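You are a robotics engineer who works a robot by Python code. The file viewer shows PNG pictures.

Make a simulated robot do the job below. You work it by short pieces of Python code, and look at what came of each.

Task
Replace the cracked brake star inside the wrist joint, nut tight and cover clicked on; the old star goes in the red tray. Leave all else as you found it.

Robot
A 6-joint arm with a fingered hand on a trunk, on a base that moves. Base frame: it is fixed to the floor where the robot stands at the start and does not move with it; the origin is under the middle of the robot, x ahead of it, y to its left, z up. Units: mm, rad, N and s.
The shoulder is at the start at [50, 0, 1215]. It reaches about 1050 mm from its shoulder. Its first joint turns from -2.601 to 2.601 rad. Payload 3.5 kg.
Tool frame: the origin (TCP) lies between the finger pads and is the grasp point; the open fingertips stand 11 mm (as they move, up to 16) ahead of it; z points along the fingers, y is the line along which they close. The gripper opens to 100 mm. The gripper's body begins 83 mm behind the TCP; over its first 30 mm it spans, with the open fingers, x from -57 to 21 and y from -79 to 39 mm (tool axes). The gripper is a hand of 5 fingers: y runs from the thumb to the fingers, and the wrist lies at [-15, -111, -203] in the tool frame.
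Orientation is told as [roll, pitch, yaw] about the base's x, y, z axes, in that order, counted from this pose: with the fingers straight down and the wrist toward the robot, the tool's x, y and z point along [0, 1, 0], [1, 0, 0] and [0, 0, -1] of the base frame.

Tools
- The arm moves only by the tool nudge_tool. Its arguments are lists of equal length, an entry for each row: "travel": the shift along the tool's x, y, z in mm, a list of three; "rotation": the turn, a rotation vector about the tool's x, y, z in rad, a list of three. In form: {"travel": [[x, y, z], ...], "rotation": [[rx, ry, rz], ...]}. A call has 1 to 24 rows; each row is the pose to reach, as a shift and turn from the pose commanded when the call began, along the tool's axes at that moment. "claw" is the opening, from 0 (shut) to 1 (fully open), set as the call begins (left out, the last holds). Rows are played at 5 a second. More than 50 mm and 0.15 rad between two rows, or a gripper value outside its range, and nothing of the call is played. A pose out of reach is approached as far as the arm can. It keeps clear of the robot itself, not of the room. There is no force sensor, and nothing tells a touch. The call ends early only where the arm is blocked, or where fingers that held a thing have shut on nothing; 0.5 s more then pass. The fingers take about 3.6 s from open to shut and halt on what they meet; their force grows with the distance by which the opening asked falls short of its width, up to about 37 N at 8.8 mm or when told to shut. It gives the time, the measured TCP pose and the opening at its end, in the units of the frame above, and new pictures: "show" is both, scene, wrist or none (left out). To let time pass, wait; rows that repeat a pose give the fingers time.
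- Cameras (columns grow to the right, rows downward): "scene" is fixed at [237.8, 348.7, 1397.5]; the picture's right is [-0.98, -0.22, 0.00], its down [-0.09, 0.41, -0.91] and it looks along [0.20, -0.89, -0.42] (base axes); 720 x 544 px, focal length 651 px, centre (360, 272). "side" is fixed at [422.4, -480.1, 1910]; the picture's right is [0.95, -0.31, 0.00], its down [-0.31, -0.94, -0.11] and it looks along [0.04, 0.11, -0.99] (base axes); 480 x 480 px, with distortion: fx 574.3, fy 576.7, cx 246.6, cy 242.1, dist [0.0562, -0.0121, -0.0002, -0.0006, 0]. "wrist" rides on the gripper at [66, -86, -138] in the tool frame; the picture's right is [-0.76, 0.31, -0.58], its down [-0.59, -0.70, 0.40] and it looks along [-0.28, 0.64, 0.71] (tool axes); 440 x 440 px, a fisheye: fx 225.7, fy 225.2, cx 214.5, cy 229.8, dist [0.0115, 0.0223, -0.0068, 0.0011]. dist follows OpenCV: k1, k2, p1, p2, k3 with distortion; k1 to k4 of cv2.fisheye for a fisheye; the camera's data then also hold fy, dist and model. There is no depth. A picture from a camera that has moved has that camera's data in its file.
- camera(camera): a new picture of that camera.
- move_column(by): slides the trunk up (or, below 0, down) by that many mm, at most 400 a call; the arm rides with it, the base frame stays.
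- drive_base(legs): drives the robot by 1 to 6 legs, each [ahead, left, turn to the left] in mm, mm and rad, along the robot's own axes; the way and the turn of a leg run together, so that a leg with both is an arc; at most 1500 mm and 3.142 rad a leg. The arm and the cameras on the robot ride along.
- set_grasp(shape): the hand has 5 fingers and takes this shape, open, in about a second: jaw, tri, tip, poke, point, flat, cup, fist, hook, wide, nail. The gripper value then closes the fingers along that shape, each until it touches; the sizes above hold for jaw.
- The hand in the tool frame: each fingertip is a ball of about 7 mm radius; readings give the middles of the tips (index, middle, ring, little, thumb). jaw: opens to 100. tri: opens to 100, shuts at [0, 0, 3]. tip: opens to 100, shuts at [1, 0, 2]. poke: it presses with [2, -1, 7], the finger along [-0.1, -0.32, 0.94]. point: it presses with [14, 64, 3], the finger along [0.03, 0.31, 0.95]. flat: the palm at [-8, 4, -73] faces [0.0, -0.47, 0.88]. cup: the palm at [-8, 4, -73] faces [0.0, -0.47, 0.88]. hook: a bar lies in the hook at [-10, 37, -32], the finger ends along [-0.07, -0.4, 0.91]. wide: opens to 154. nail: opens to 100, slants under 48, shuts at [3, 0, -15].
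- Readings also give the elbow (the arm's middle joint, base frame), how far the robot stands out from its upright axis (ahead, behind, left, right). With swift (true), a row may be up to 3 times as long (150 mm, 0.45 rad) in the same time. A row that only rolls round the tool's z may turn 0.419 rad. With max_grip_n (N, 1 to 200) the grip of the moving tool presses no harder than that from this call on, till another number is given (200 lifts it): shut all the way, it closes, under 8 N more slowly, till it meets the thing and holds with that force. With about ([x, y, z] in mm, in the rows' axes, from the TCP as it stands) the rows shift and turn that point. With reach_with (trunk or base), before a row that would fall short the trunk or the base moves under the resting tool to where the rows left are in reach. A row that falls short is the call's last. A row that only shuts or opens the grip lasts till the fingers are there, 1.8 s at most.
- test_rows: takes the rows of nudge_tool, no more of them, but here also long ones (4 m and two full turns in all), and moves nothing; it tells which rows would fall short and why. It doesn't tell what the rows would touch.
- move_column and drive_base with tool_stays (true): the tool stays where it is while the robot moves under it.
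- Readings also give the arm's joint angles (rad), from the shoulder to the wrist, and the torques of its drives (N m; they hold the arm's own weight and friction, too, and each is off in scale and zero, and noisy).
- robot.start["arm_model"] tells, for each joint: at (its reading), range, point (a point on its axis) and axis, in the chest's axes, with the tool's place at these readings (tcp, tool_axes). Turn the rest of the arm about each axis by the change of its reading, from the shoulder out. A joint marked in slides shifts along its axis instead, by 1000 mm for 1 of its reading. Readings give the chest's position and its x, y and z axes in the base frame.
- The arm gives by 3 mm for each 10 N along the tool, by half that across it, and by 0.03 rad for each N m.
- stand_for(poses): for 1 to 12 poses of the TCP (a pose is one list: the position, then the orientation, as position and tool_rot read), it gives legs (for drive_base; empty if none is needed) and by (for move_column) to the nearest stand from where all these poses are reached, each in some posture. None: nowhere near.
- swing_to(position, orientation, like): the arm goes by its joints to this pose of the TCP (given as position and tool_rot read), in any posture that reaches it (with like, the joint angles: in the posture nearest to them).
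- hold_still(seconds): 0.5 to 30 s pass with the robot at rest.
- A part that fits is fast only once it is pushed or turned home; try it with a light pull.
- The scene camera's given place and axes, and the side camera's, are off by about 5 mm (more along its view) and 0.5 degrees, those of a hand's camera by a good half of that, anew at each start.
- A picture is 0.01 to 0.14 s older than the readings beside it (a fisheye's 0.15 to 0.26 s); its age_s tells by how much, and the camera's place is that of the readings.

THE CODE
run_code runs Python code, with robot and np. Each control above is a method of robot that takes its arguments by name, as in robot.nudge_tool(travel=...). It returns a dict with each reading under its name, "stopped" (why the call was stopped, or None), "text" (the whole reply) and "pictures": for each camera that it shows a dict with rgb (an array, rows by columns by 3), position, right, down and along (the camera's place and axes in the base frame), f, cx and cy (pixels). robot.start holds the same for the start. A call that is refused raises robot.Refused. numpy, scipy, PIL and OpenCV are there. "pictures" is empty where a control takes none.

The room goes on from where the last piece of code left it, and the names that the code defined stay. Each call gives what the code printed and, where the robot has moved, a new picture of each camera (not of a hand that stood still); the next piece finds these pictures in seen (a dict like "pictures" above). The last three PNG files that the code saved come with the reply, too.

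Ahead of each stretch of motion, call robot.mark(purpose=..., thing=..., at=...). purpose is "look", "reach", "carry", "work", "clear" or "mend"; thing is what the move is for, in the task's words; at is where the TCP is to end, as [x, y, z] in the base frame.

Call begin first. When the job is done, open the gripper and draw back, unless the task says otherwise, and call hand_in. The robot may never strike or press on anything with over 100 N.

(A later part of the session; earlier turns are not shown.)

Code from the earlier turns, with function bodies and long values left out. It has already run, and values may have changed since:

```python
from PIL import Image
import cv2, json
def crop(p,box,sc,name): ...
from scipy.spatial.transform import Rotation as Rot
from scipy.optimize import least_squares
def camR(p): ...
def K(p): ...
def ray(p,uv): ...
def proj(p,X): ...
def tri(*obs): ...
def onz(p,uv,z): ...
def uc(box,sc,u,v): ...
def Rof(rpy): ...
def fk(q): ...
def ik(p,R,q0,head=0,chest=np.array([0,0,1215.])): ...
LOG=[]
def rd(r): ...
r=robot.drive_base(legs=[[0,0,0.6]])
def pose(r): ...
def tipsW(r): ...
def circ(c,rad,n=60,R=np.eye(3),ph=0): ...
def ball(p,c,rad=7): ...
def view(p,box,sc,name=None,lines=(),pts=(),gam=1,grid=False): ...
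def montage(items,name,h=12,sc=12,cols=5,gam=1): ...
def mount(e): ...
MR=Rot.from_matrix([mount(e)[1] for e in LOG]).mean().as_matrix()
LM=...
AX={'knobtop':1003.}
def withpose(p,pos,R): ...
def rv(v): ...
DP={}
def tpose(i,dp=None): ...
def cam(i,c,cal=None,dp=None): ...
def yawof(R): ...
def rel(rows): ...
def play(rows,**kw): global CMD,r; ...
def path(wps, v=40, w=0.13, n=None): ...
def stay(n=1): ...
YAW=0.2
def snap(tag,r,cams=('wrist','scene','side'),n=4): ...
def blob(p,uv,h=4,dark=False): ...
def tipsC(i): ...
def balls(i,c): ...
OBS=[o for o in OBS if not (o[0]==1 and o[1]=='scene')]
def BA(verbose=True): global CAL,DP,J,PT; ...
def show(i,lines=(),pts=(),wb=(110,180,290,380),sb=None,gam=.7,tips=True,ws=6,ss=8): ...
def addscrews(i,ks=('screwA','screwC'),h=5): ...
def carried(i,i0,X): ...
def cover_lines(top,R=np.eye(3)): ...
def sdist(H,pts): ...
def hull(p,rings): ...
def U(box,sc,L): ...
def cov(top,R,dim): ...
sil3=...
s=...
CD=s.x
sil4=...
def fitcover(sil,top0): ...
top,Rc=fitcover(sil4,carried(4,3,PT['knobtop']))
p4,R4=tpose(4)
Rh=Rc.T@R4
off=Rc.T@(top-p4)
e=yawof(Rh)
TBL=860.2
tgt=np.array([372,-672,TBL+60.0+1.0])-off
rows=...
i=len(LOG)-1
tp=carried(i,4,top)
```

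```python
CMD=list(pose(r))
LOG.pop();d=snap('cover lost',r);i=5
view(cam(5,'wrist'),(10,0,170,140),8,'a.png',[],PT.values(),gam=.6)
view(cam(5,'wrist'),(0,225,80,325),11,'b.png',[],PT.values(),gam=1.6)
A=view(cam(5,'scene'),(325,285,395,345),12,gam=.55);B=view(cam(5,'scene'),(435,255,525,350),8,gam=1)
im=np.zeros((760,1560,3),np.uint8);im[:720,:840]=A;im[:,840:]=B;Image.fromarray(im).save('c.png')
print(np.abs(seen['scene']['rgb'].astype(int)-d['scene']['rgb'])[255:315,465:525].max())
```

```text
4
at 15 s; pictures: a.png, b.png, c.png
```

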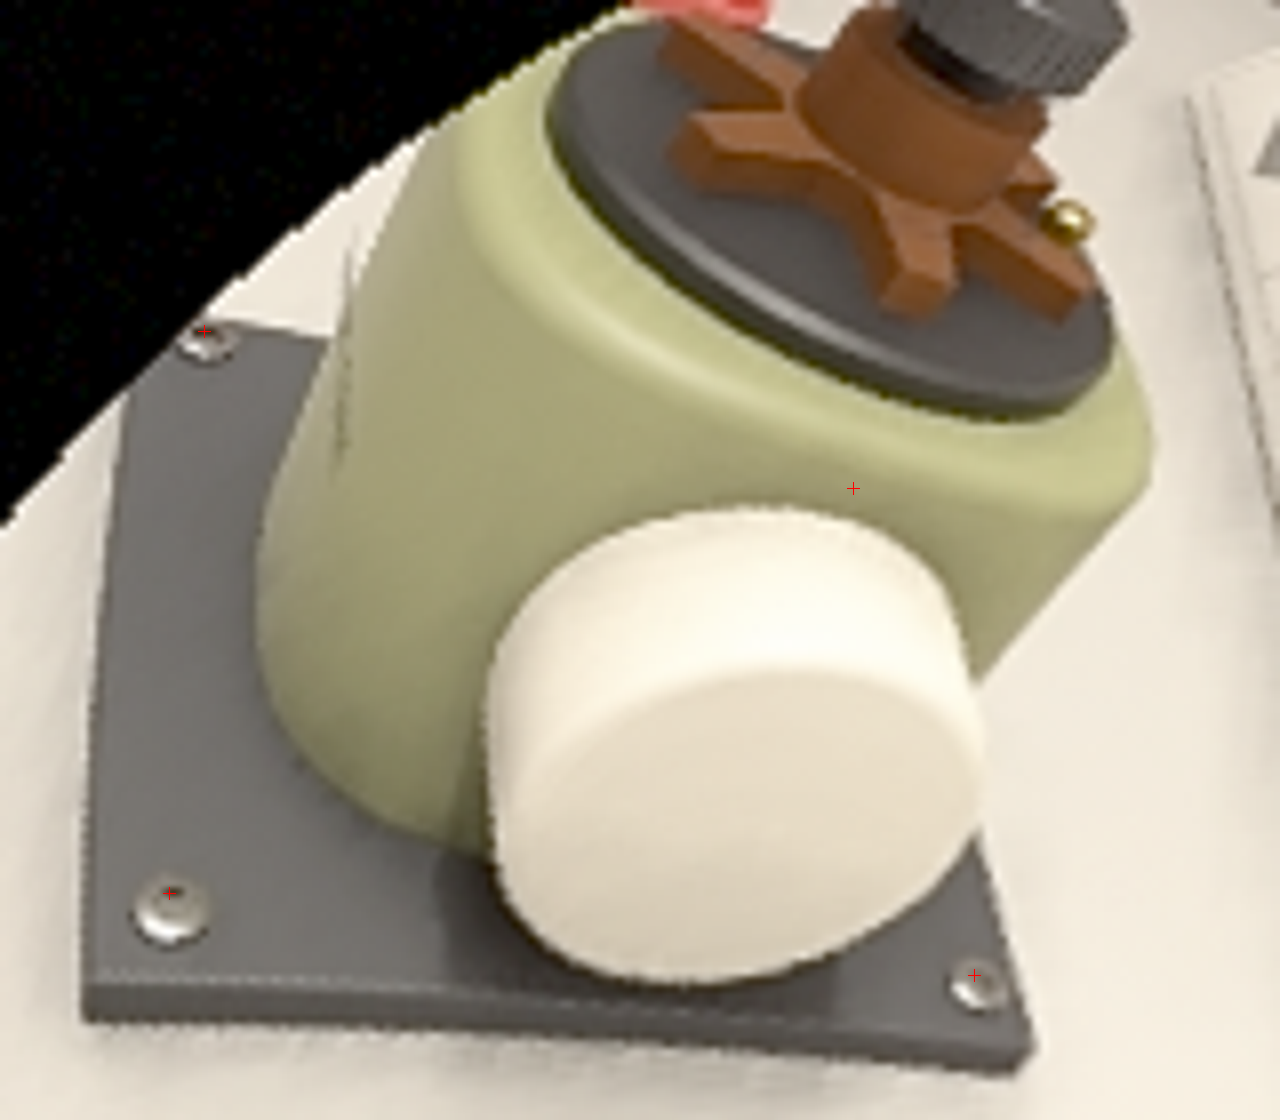

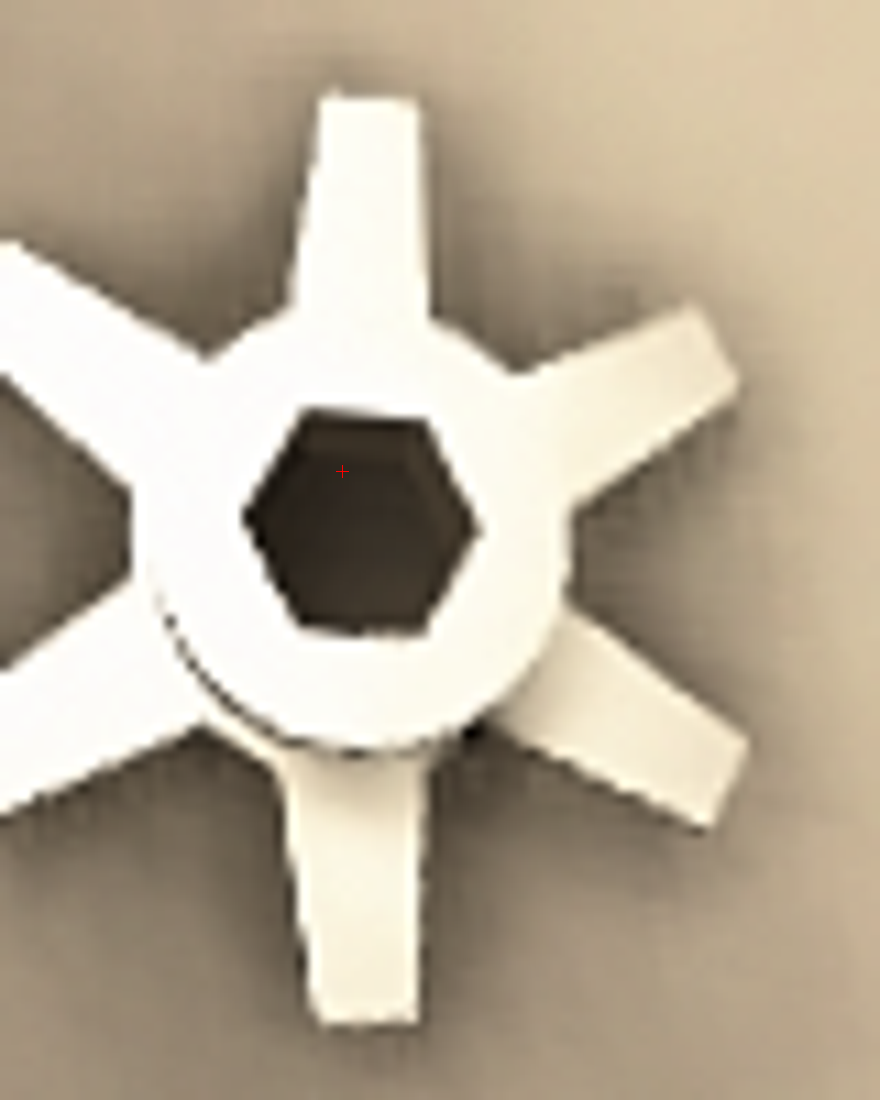

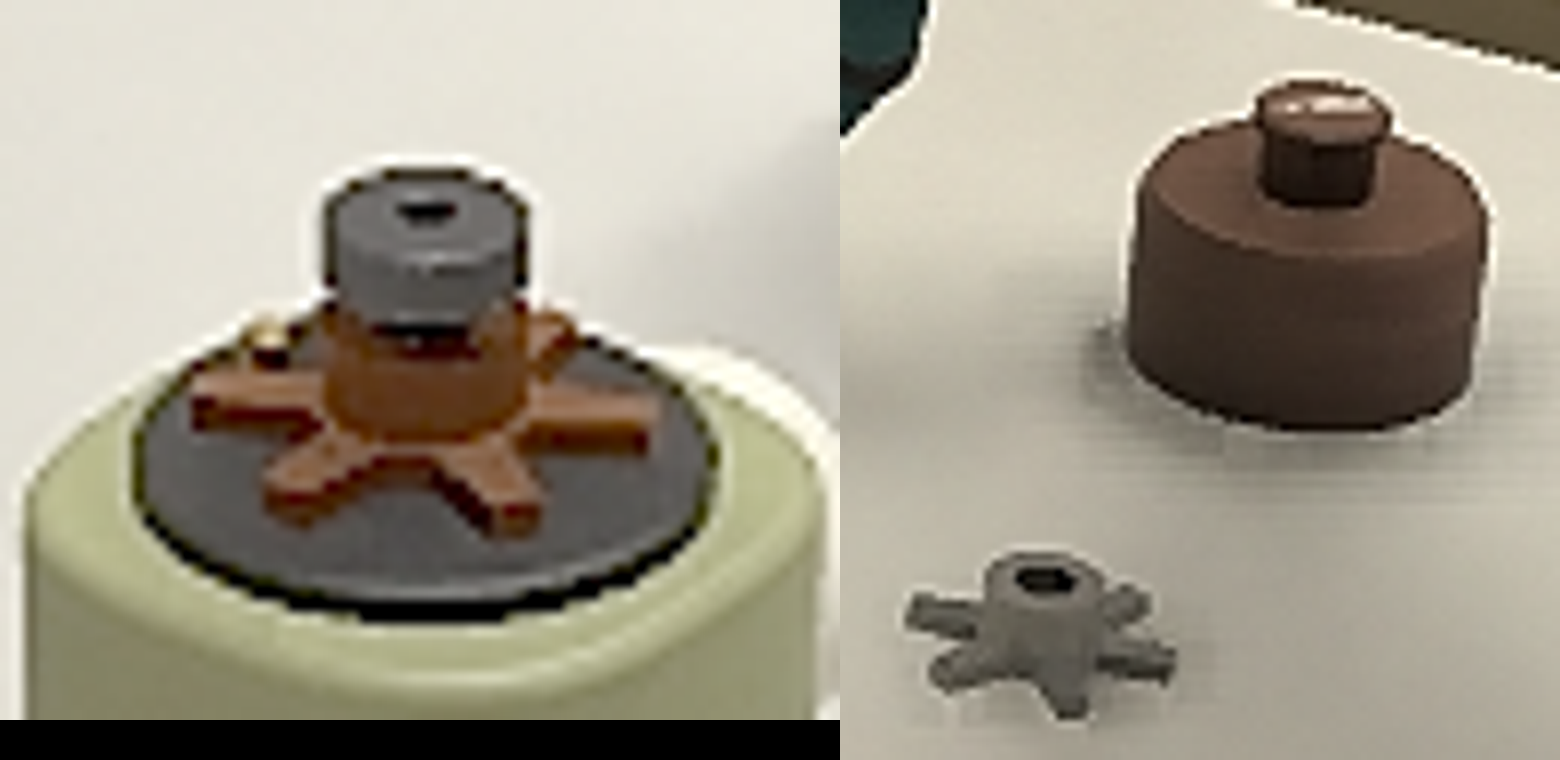

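```python
for e_ in LOG: print(e_['tag'],mount(e_)[0],Rot.from_matrix(mount(e_)[1]@MR.T).as_rotvec()*1000)
OBS+=[(5,'wrist','screwC',uc((10,0),8,170,903),.4),(5,'wrist','screwD',uc((10,0),8,980,981),.4),(5,'wrist','screwA',uc((10,0),8,208,339),.5),(5,'wrist','star',uc((0,225),11,363,522),.3),(5,'wrist','boardTop',(380.5,98),1.)]
b=blob(LOG[4]['wrist'],proj(cam(4,'wrist'),PT['star'])[0],7,True);print(b,proj(cam(4,'wrist'),PT['star']));OBS.append((4,'wrist','star',b,.4))
print(blob(LOG[0]['side'],(186,393),5,True),blob(LOG[5]['side'],(186,393),5,True))
AX['nuttop']=977.
OBS+=[(5,'scene','nuttop',uc((325,285),12,426,210),.4),(5,'side','nuttop',uc((195,250),12,497,497),.3)]
LM['pin']=np.array([441,-456,952.])
OBS+=[(5,'scene','pin',uc((325,285),12,268,338),.6),(5,'side','pin',uc((195,250),12,672,521),.3),(5,'wrist','pin',uc((10,0),8,1070,222),.6)]
SP=.7
BA()
def star_lines(c,ang,R=np.eye(3),H=None):
    # c: centre of the hub's top
    hub,h1,h2,ro,wo,ri,wi,af=SD
    L=[circ(c,hub,R=R),circ(c-R@[0,0,h1],hub,R=R),circ(c,af/np.sqrt(3),6,R=R,ph=ang+np.pi/6)]
    o=np.vstack([np.array([[ri,-wi,0],[ro,-wo,0],[ro,wo,0],[ri,wi,0]])@rv([0,0,ang+k*np.pi/3]).T for k in range(7)])[:25]
    return L+[c+(o-[0,0,h])@R.T for h in (h1,h2)]
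c5=cam(5,'wrist');st=PT['star']
for nm,z,L in [('hex',0,[(303,407),(428,418),(483,528),(425,637),(300,630),(241,515)]),('tips',-12,[(322,94),(417,99),(692,302),(740,382),(750,743),(710,828),(418,1023),(315,1023)]),('root',-12,[(292,305),(432,318),(515,377),(572,510),(132,490),(133,575),(207,360)]),('hub',0,[(360,748),(200,675)])]:
    X=np.array([onz(c5,u,st[2]+z) for u in U((0,225),11,L)])-st;print(nm,np.hypot(X[:,0],X[:,1]),np.degrees(np.arctan2(X[:,1],X[:,0]))%60)
X=np.array([onz(cam(5,'side'),u,950) for u in U((195,250),12,[(519,299),(686,421),(663,621),(478,708),(315,587),(339,385)])])-PT['knobtop'];print(X.mean(0));X-=X.mean(0);print(np.hypot(X[:,0],X[:,1]),np.degrees(np.arctan2(X[:,1],X[:,0]))%60,np.degrees(J[2])+30)
print('cover',onz(cam(5,'scene'),uc((435,255),8,1324-840,108),920.2))
```

```text
start [  66.124  -84.657 -138.604] [ 0.398 -0.722  0.381]
turned [  66.261  -86.403 -138.234] [-0.398  0.722 -0.381]
over knob [  66.017  -87.508 -138.497] [-1.174  0.233 -1.174]
knob gripped [  66.679  -85.557 -137.03 ] [ 3.911 -1.351 -1.305]
cover up [  65.748  -85.361 -138.033] [ 2.26  -0.513  0.631]
cover lost [  66.475  -85.036 -137.718] [ 1.004 -0.522  1.72 ]
Traceback (most recent call last):
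  File "code17", line 4, in <module>
    b=blob(LOG[4]['wrist'],proj(cam(4,'wrist'),PT['star'])[0],7,True);print(b,proj(cam(4,'wrist'),PT['star']));OBS.append((4,'wrist','star',b,.4))
  File "code10", line 14, in blob
    u,v=np.round(uv).astype(int);yy,xx=np.mgrid[v-h:v+h+1,u-h:u+h+1];a=g[yy,xx];m=np.hypot(xx-uv[0],yy-uv[1])<=h
                                                                       ~^^^^^^^
IndexError: index 440 is out of bounds for axis 0 with size 440
at 15 s; pictures: none, as the robot has not moved
```

```python
MP=np.mean([mount(e)[0] for e in LOG],0);MR=Rot.from_matrix([mount(e)[1] for e in LOG]).mean().as_matrix()
def campose(e):
    w=e['wrist'];R=Rot.from_matrix(camR(w)).as_matrix()@MR.T;return w['position']-R@MP,R
def basepose(e):
    if 'bp' not in e:
        a,A=pose(e['r']);b,B=campose(e);e['bp']=((a+b)/2,Rot.from_matrix([A,B]).mean().as_matrix())
    return e['bp']
def tpose(i,dp=None):
    dp=DP if dp is None else dp
    if i<0:i+=len(LOG)
    p,R=basepose(LOG[i]);e=dp.get(i,np.zeros(6));return p+e[:3],rv(e[3:])@R
print(blob(LOG[0]['side'],(186,393),5,True),blob(LOG[5]['side'],(186,393),5,True))
AX['nuttop']=977.
OBS+=[(5,'scene','nuttop',uc((325,285),12,426,210),.4),(5,'side','nuttop',uc((195,250),12,497,497),.3)]
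LM['pin']=np.array([441,-456,952.])
OBS+=[(5,'scene','pin',uc((325,285),12,268,338),.6),(5,'side','pin',uc((195,250),12,672,521),.3),(5,'wrist','pin',uc((10,0),8,1070,222),.6)]
SP=.7
BA()
def star_lines(c,ang,R=np.eye(3),H=None):
    # c: centre of the hub's top
    hub,h1,h2,ro,wo,ri,wi,af=SD
    L=[circ(c,hub,R=R),circ(c-R@[0,0,h1],hub,R=R),circ(c,af/np.sqrt(3),6,R=R,ph=ang+np.pi/6)]
    o=np.vstack([np.array([[ri,-wi,0],[ro,-wo,0],[ro,wo,0],[ri,wi,0]])@rv([0,0,ang+k*np.pi/3]).T for k in range(7)])[:25]
    return L+[c+(o-[0,0,h])@R.T for h in (h1,h2)]
c5=cam(5,'wrist');st=PT['star']
for nm,z,L in [('hex',0,[(303,407),(428,418),(483,528),(425,637),(300,630),(241,515)]),('tips',-12,[(322,94),(417,99),(692,302),(740,382),(750,743),(710,828),(418,1023),(315,1023)]),('root',-12,[(292,305),(432,318),(515,377),(572,510),(132,490),(133,575),(207,360)]),('hub',0,[(360,748),(200,675)])]:
    X=np.array([onz(c5,u,st[2]+z) for u in U((0,225),11,L)])-st;print(nm,np.hypot(X[:,0],X[:,1]),np.degrees(np.arctan2(X[:,1],X[:,0]))%60)
X=np.array([onz(cam(5,'side'),u,950) for u in U((195,250),12,[(519,299),(686,421),(663,621),(478,708),(315,587),(339,385)])])-PT['knobtop'];print(X.mean(0));X-=X.mean(0);print(np.hypot(X[:,0],X[:,1]),np.degrees(np.arctan2(X[:,1],X[:,0]))%60,np.degrees(J[2])+30)
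print('cover',onz(cam(5,'scene'),uc((435,255),8,1324-840,108),920.2))
```

```text
[186.108 393.009] [186.101 393.07 ]
scene [-0.663 10.907  3.081] [0.646 5.377 4.43 ] sd [2.894 3.471 3.043] [2.851 2.643 3.012]
side [-0.715  2.012 -3.761] [ 0.62  -5.229 -0.375] sd [2.496 2.338 3.423] [2.343 2.484 2.954]
wrist [-1.618  1.793 -0.957] [-1.017  3.333 -3.534] sd [0.723 0.755 0.885] [1.935 2.022 2.628]
J [ 418.381 -446.18    -0.419   52.918  869.518] [0.799 0.671 0.003 0.188 1.101]
{'star': [281.6, -583.7, 876.6], 'boardTop': [648.2, -644.6, 1126.0], 'tbl': [460.0, 110.5, 859.8], 'tbl2': [31.1, -848.4, 859.8], 'pin': [440.5, -456.1, 949.3], 'knobtop': [418.4, -446.2, 999.7], 'nuttop': [418.4, -446.2, 974.8], 'screwA': [391.6, -376.3, 869.5], 'screwB': [488.2, -419.4, 869.5], 'screwC': [348.5, -473.0, 869.5], 'screwD': [445.2, -516.0, 869.5]}
0 [-1.981 -2.462  0.048] [1.124 0.344 1.727]
1 [-11.242  -6.4     0.758] [ -0.437   0.092 -20.803]
2 [ 0.04  -0.147 -0.264] [-0.173 -0.636  0.509]
3 [0.31  0.058 0.279] [ 1.623 -0.906 -0.199]
4 [-0.196 -0.483 -0.025] [-0.787  0.315  0.488]
5 [-0.101  0.486 -0.338] [-0.13   0.092 -0.006]
rms 0.5317405329965325
hex [7.155 7.098 7.153 7.356 7.241 7.141] [19.412 16.27  17.665 18.263 18.143 19.234]
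tips [28.067 28.433 27.846 28.134 28.013 28.109 28.305 28.189] [55.121 42.315 55.52  43.148 54.442 41.998 54.814 41.929]
root [15.082 15.216 15.241 14.567 14.059 13.801 14.274] [ 4.686 29.744  5.225 30.217  7.556 28.018 29.888]
hub [12.626 12.983] [47.17   1.826]
[  0.34   -0.134 -49.684]
[28.213 28.086 27.706 28.148 27.968 27.614] [6.641 5.534 6.237 5.808 6.091 5.854] 6.00328866936362
cover [ 234.992 -735.997  920.2  ]
at 15 s; pictures: none, as the robot has not moved
```

```python
SD=[12.5,12,17,27.95,3.1,14.3,4.1,12.45]
def ax(z): return np.array([J[0],J[1],z])
def nut_lines(top,R=np.eye(3)): return [circ(top-R@[0,0,h],q,R=R) for h,q in ((0,3.5),(0,12),(9,12),(12,8))]
L=star_lines(ax(962.5),np.radians(6))[:2]+star_lines(ax(962.5),np.radians(6))[3:]+nut_lines(ax(974.8))+[circ(ax(939.7),35)]
view(cam(5,'wrist'),(70,0,165,65),14,'a.png',L,gam=.6)
view(cam(5,'scene'),(325,290,395,345),16,'b.png',L,gam=.55)
view(cam(5,'scene'),(435,315,485,355),20,'c.png',star_lines(PT['star'],np.radians(48.6)))
```

```text
at 15 s; pictures: a.png, b.png, c.png
```

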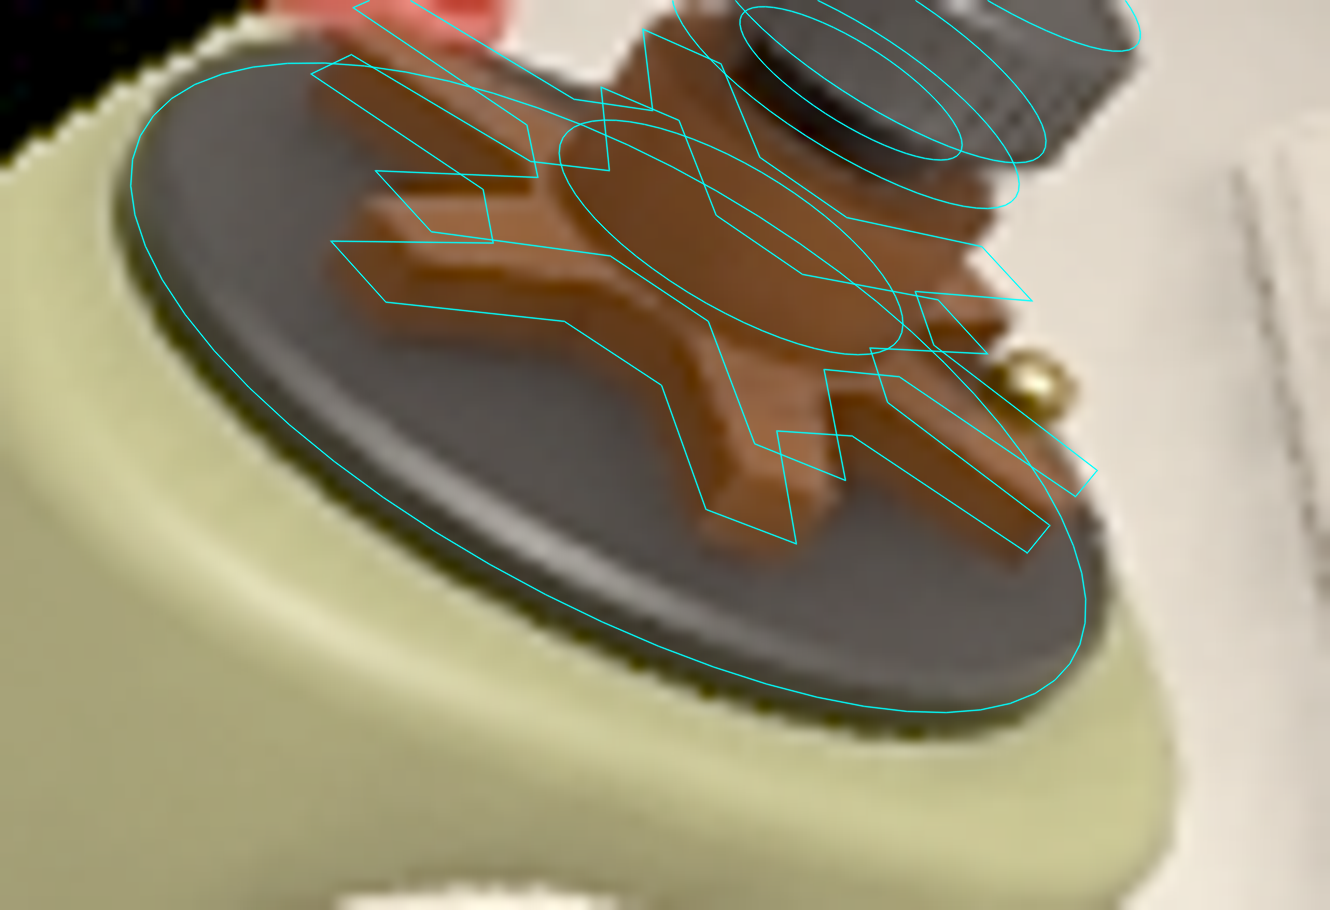

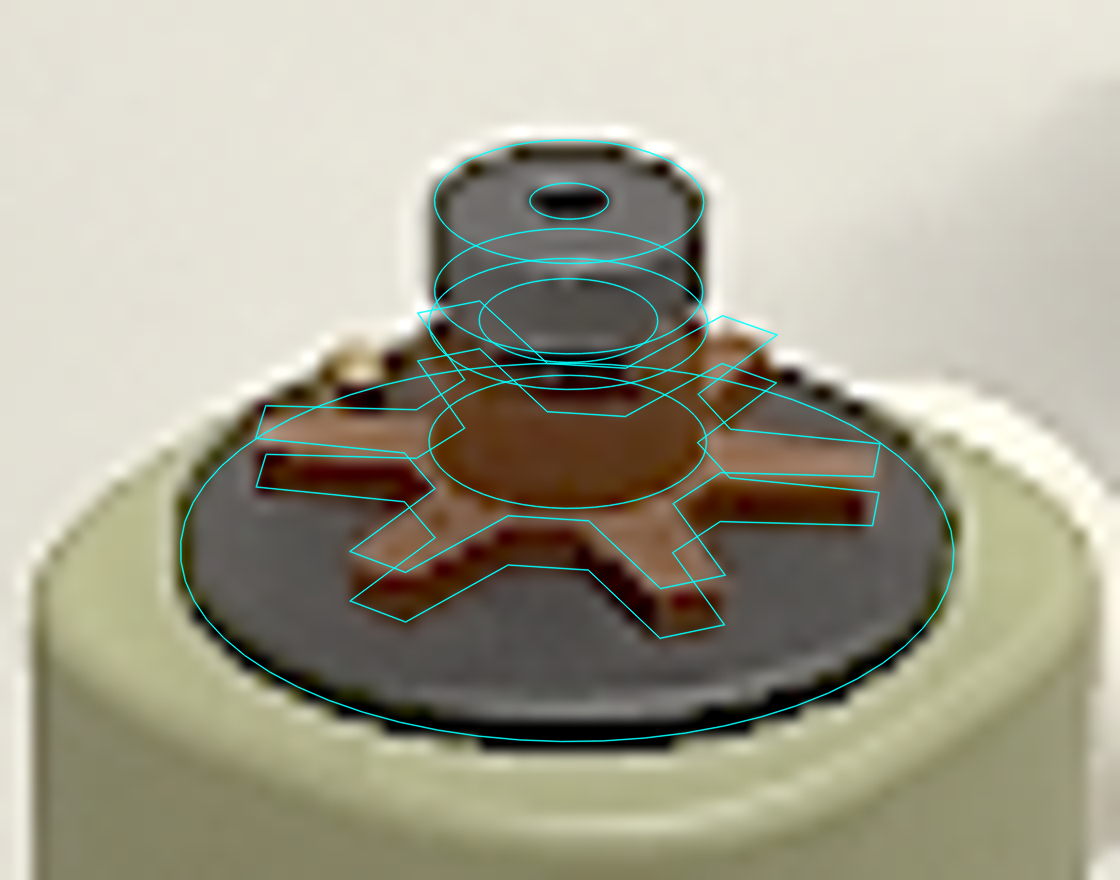

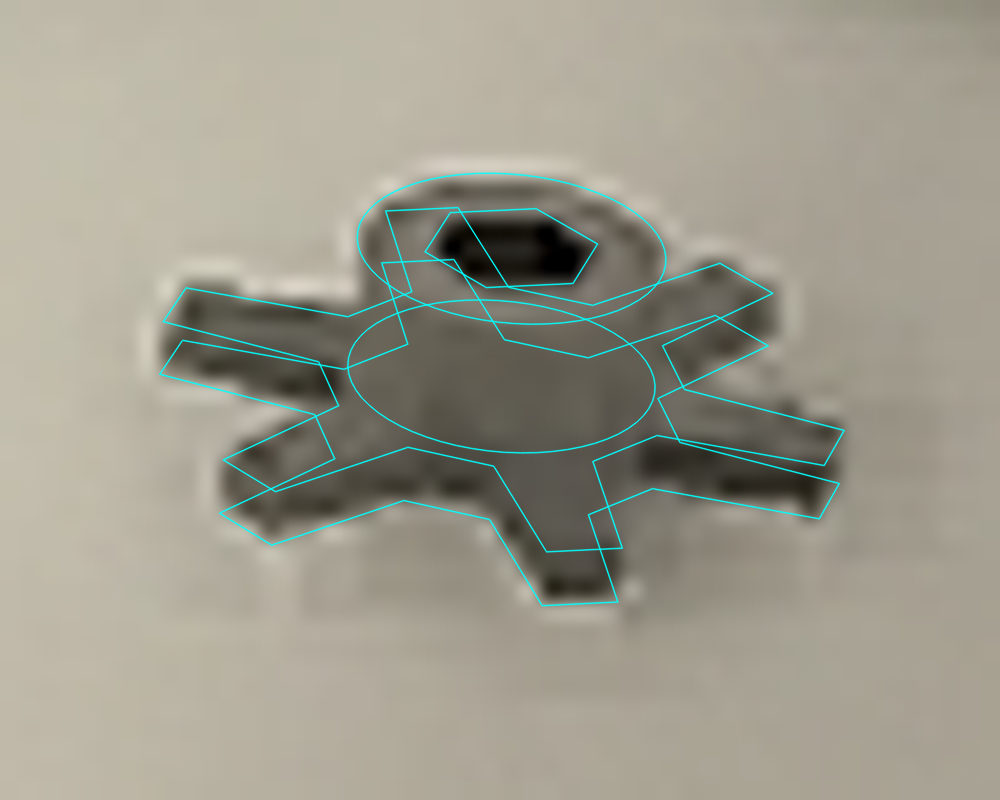

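```python
SD=[12.5,12,17,27.95,3.1,14.3,4.1,12.45]
def nut_lines(top,R=np.eye(3)): return [circ(top-R@[0,0,h],q,R=R) for h,q in ((0,3.5),(0,12),(9.5,12),(12.7,8.5))]
YA,YB=-2.9,1.29
rows=path([[372,-630,990,-.12,-.02,-.55],[398,-520,1025,0,0,-1.75],[J[0],J[1],994,0,0,YA]],v=40,w=.1,n=24)
pv=CMD
for q in rows:
    assert np.linalg.norm(q[0]-pv[0])<50 and Rot.from_matrix(q[1]@pv[1].T).magnitude()<.15,(Rot.from_matrix(q[1]@pv[1].T).magnitude());pv=q
t=robot.test_rows(**rel(rows))['text'];print(t)
if t.startswith('every'):
    robot.mark(purpose='reach',thing='nut',at=[J[0],J[1],973.5])
    play(rows,claw=.40)
    d=snap('over nut',r);i=len(LOG)-1
    show(i,nut_lines(PT['nuttop'])+[circ(ax(939.7),35.5)],PT.values(),wb=(70,190,270,390))
```

```text
every row is in reach
fingertips at the last pose, as now bent (base frame): [[411.0, -457.0, 991.0], [414.0, -438.0, 992.0], [430.0, -418.0, 1036.0], [428.0, -409.0, 1043.0], [421.0, -447.0, 992.0]]
t 20.1 stop None pos [ 418.  -444.4  992.9] [-0.003, -0.001, -2.902] err [-0.381  1.78  -1.1  ] [ 2.675  1.686 -2.001] w 37.0 tips [[8.8, 27.0, 3.7], [-9.1, 26.9, 3.7], [0.1, -28.2, 2.8]] tq [-0.32, 14.85, -1.8, -0.34, -0.6, -0.44, -0.07]
boxes (70, 190, 270, 390) 6 [300. 240. 420. 360.] 8
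at 20 s; pictures: scene, wrist, side, a.png, b.png
```

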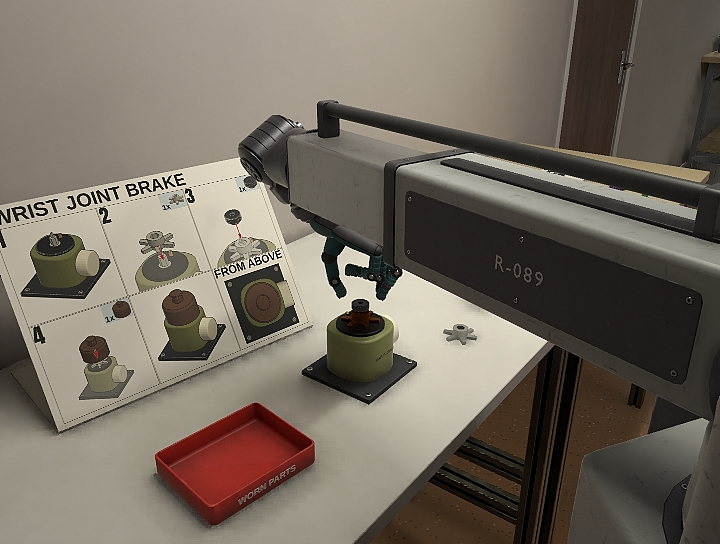

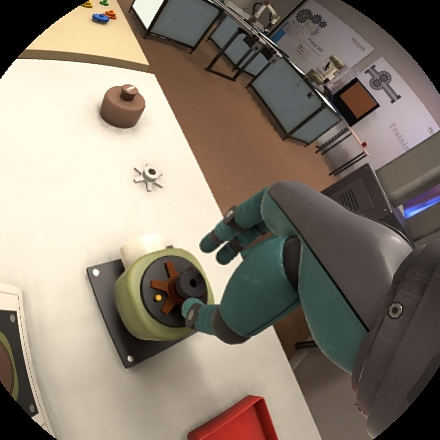

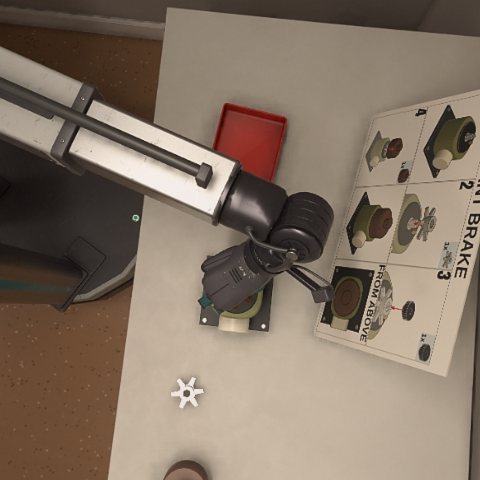

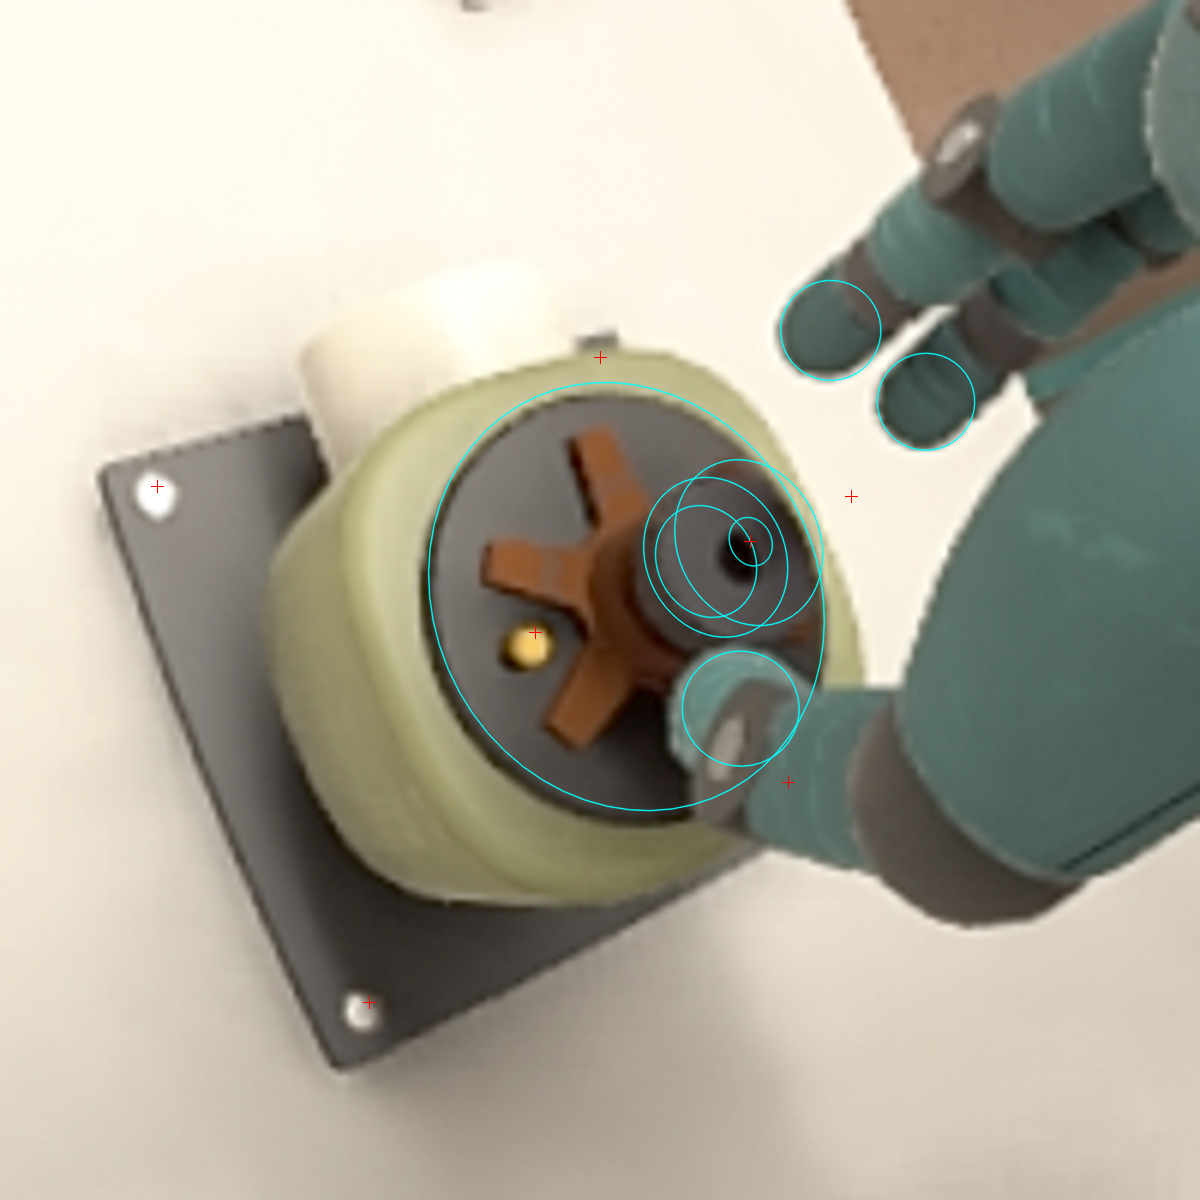

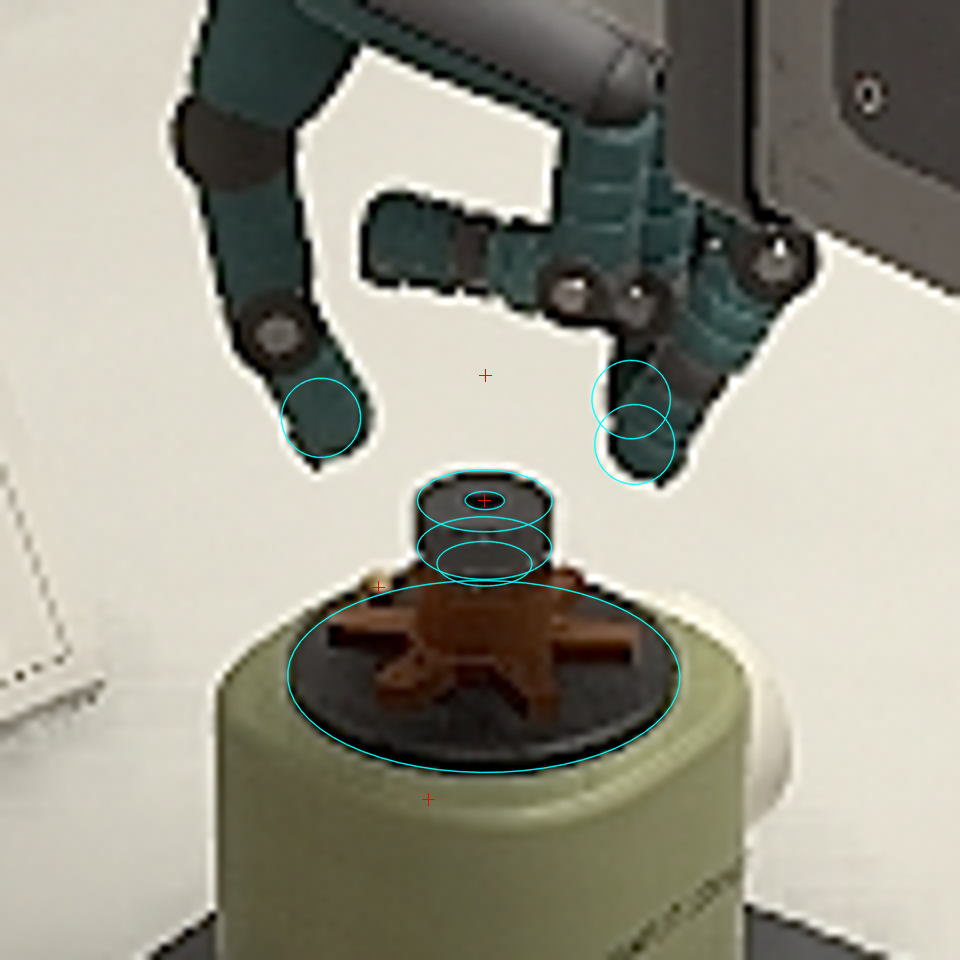

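```python
addscrews(6,('screwD','screwB'))
w=LOG[6]['wrist']
for k,h,dk in (('star',3,True),('pin',5,False),('nuttop',6,True)):
    u=proj(cam(6,'wrist'),PT[k])[0];b=blob(w,u,h,dk);print(k,b,b-u);OBS.append((6,'wrist',k,b,.5))
for k,a in {4:(331,420),1:(646,441)}.items(): OBS.append((6,'scene',k,uc((300,240),8,*a),.7))
for k,a in {0:(828,332),1:(925,402)}.items(): OBS.append((6,'wrist',k,uc((70,190),6,*a),.8))
LM['cov2']=np.array([235,-736,920.])
OBS+=[(5,'scene','cov2',uc((435,255),8,1324-840,108),.4)]
montage([('cov',w,proj(cam(6,'wrist'),LM['cov2'])[0]),('tbl2',w,proj(cam(6,'wrist'),PT['tbl2'])[0]),('star',w,OBS[-8][3])],'a.png',cols=3,sc=16)
BA();print(tpose(6)[0],CMD[0],campose(LOG[6])[0])
```

```text
6 screwD [ 95.478 271.941] [-0.115  1.394]
6 screwB [129.294 358.351] [-1.753  1.861]
star [150.946 171.038] [0.215 1.851]
pin [158.027 297.193] [-0.63   2.337]
nuttop [193.789 282.204] [-0.785  2.52 ]
code11:27: RuntimeWarning: invalid value encountered in sqrt
  sd=np.sqrt(np.diag(np.linalg.inv(s.jac.T@s.jac)));c2,_,j2,_=un(sd)
scene [ 0.136 11.764  3.685] [1.243 4.399 3.594] sd [2.874 3.38  2.974] [2.792 2.51  2.969]
side [-0.358  2.115 -3.595] [ 0.73  -5.598 -1.917] sd [2.446 2.306 3.378] [2.316 2.455 2.944]
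wrist [-1.723  2.14  -0.854] [-1.51   3.844 -4.181] sd [0.584 0.579 0.618] [1.803 1.874 2.605]
J [ 419.145 -445.973   -0.422   52.935  869.269] [0.436 0.41  0.003 0.181 0.79 ]
{'star': [282.1, -583.3, 876.1], 'boardTop': [648.7, -644.8, 1126.0], 'tbl': [461.7, 111.1, 859.5], 'tbl2': [31.2, -847.6, 859.5], 'pin': [441.2, -455.8, 949.2], 'cov2': [234.9, -913.3, 841.8], 'knobtop': [419.1, -446.0, 999.5], 'nuttop': [419.1, -446.0, 974.7], 'screwA': [392.5, -376.0, 869.3], 'screwB': [489.1, -419.3, 869.3], 'screwC': [349.2, -472.6, 869.3], 'screwD': [445.8, -515.9, 869.3]}
0 [-2.157 -1.835 -0.118] [ 0.981  0.492 -0.121]
1 [-10.947  -6.394   0.686] [ -0.677   0.146 -22.9  ]
2 [ 0.338 -0.03  -0.287] [ 0.006 -0.614  0.059]
3 [0.541 0.189 0.304] [ 1.857 -1.114 -0.722]
4 [-0.015 -0.391 -0.016] [-0.594  0.021  0.081]
5 [-0.059  0.645 -0.455] [-0.221  0.122 -1.199]
6 [-0.831 -0.501  0.204] [-0.166  0.345  3.381]
rms 0.5866797342082382
(6, 'wrist', 'screwB') [ 0.737 -0.106]
[ 418.221 -445.834  994.706] [ 418.381 -446.18   994.   ] [ 420.105 -446.265  996.103]
at 20 s; pictures: a.png
```

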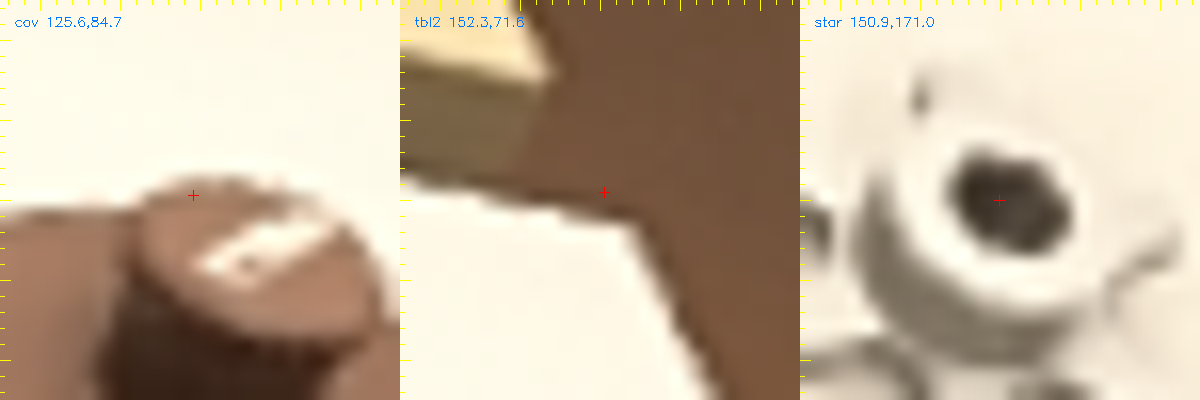

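```python
OBS=[o for o in OBS if o[:3]!=(6,'wrist','star')]+[(6,'wrist','star',(151.6,171.3),.3),(6,'wrist','cov2',(130.2,88.8),.4),(6,'wrist','tbl2',(154.2,73.3),.5)]
PT['cov2']=LM['cov2'];BA();print(tpose(6)[0],CMD[0],yawof(tpose(6)[1]))
CMD[0]=.5*(CMD[0]+tpose(6)[0])
robot.mark(purpose='reach',thing='nut',at=[J[0],J[1],973.7])
play(path([[J[0],J[1],973.7,YA]],v=10))
play(stay(1),claw=.16)
d=snap('nut gripped',r);i=len(LOG)-1;print(campose(d)[0])
show(i,nut_lines(PT['nuttop']),PT.values(),wb=(80,190,270,380))
```

```text
scene [ 0.562 10.734  5.044] [3.061 4.536 3.17 ] sd [2.825 3.29  2.927] [2.664 2.478 2.91 ]
side [-0.425  2.095 -3.538] [ 0.836 -5.571 -2.502] sd [2.444 2.301 3.381] [2.31  2.454 2.923]
wrist [-1.842  1.957 -1.07 ] [-1.713  4.745 -4.947] sd [0.572 0.57  0.618] [1.757 1.818 2.606]
J [ 419.08  -445.897   -0.422   52.961  869.37 ] [0.437 0.409 0.003 0.182 0.795]
{'star': [281.9, -583.1, 876.2], 'boardTop': [648.5, -644.9, 1125.8], 'tbl': [461.8, 110.8, 860.2], 'tbl2': [31.0, -845.6, 860.2], 'pin': [441.1, -455.7, 949.3], 'cov2': [235.5, -725.0, 923.0], 'knobtop': [419.1, -445.9, 999.7], 'nuttop': [419.1, -445.9, 974.8], 'screwA': [392.4, -375.9, 869.4], 'screwB': [489.1, -419.3, 869.4], 'screwC': [349.1, -472.5, 869.4], 'screwD': [445.7, -515.9, 869.4]}
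0 [-1.887 -1.649 -0.441] [ 1.009  0.732 -1.415]
1 [-10.896  -6.364   0.633] [ -0.795   0.119 -24.279]
2 [ 0.343 -0.046 -0.255] [-0.088 -0.673 -0.024]
3 [0.566 0.19  0.296] [ 1.728 -1.115 -0.815]
4 [ 0.002 -0.452 -0.002] [-0.667 -0.004 -0.001]
5 [-0.078  0.722 -0.636] [-0.496  0.131 -2.295]
6 [-0.874 -0.473  0.476] [-1.199  0.707  6.393]
rms 0.5958430933691049
(6, 'wrist', 'screwB') [ 0.693 -0.066]
[ 418.178 -445.805  994.977] [ 418.381 -446.18   994.   ] [-0.001 -0.003 -2.897]
t 21.2 stop None pos [ 421.3 -446.1  974.4] [-0.002, -0.001, -2.901] err [ 2.22  -0.203  0.7  ] [ 1.703  1.449 -1.001] w 37.0 tips [[8.8, 27.0, 3.7], [-9.1, 26.9, 3.7], [0.1, -28.2, 2.8]] tq [0.1, 15.56, -1.38, -1.27, -0.67, -0.45, -0.05]
t 22.5 stop None pos [ 421.7 -446.4  973.9] [-0.002, -0.003, -2.901] err [ 2.62  -0.503  0.2  ] [ 1.226  3.391 -1.003] w 20.4 tips [[8.7, 15.0, 3.2], [-8.8, 15.0, 2.9], [0.1, -16.9, 1.9]] tq [0.14, 15.49, -1.41, -2.79, -0.8, -1.0, -0.04]
[ 421.443 -447.474  973.981]
boxes (80, 190, 270, 380) 6 [298. 252. 418. 372.] 8
at 23 s; pictures: scene, wrist, side, a.png, b.png
```

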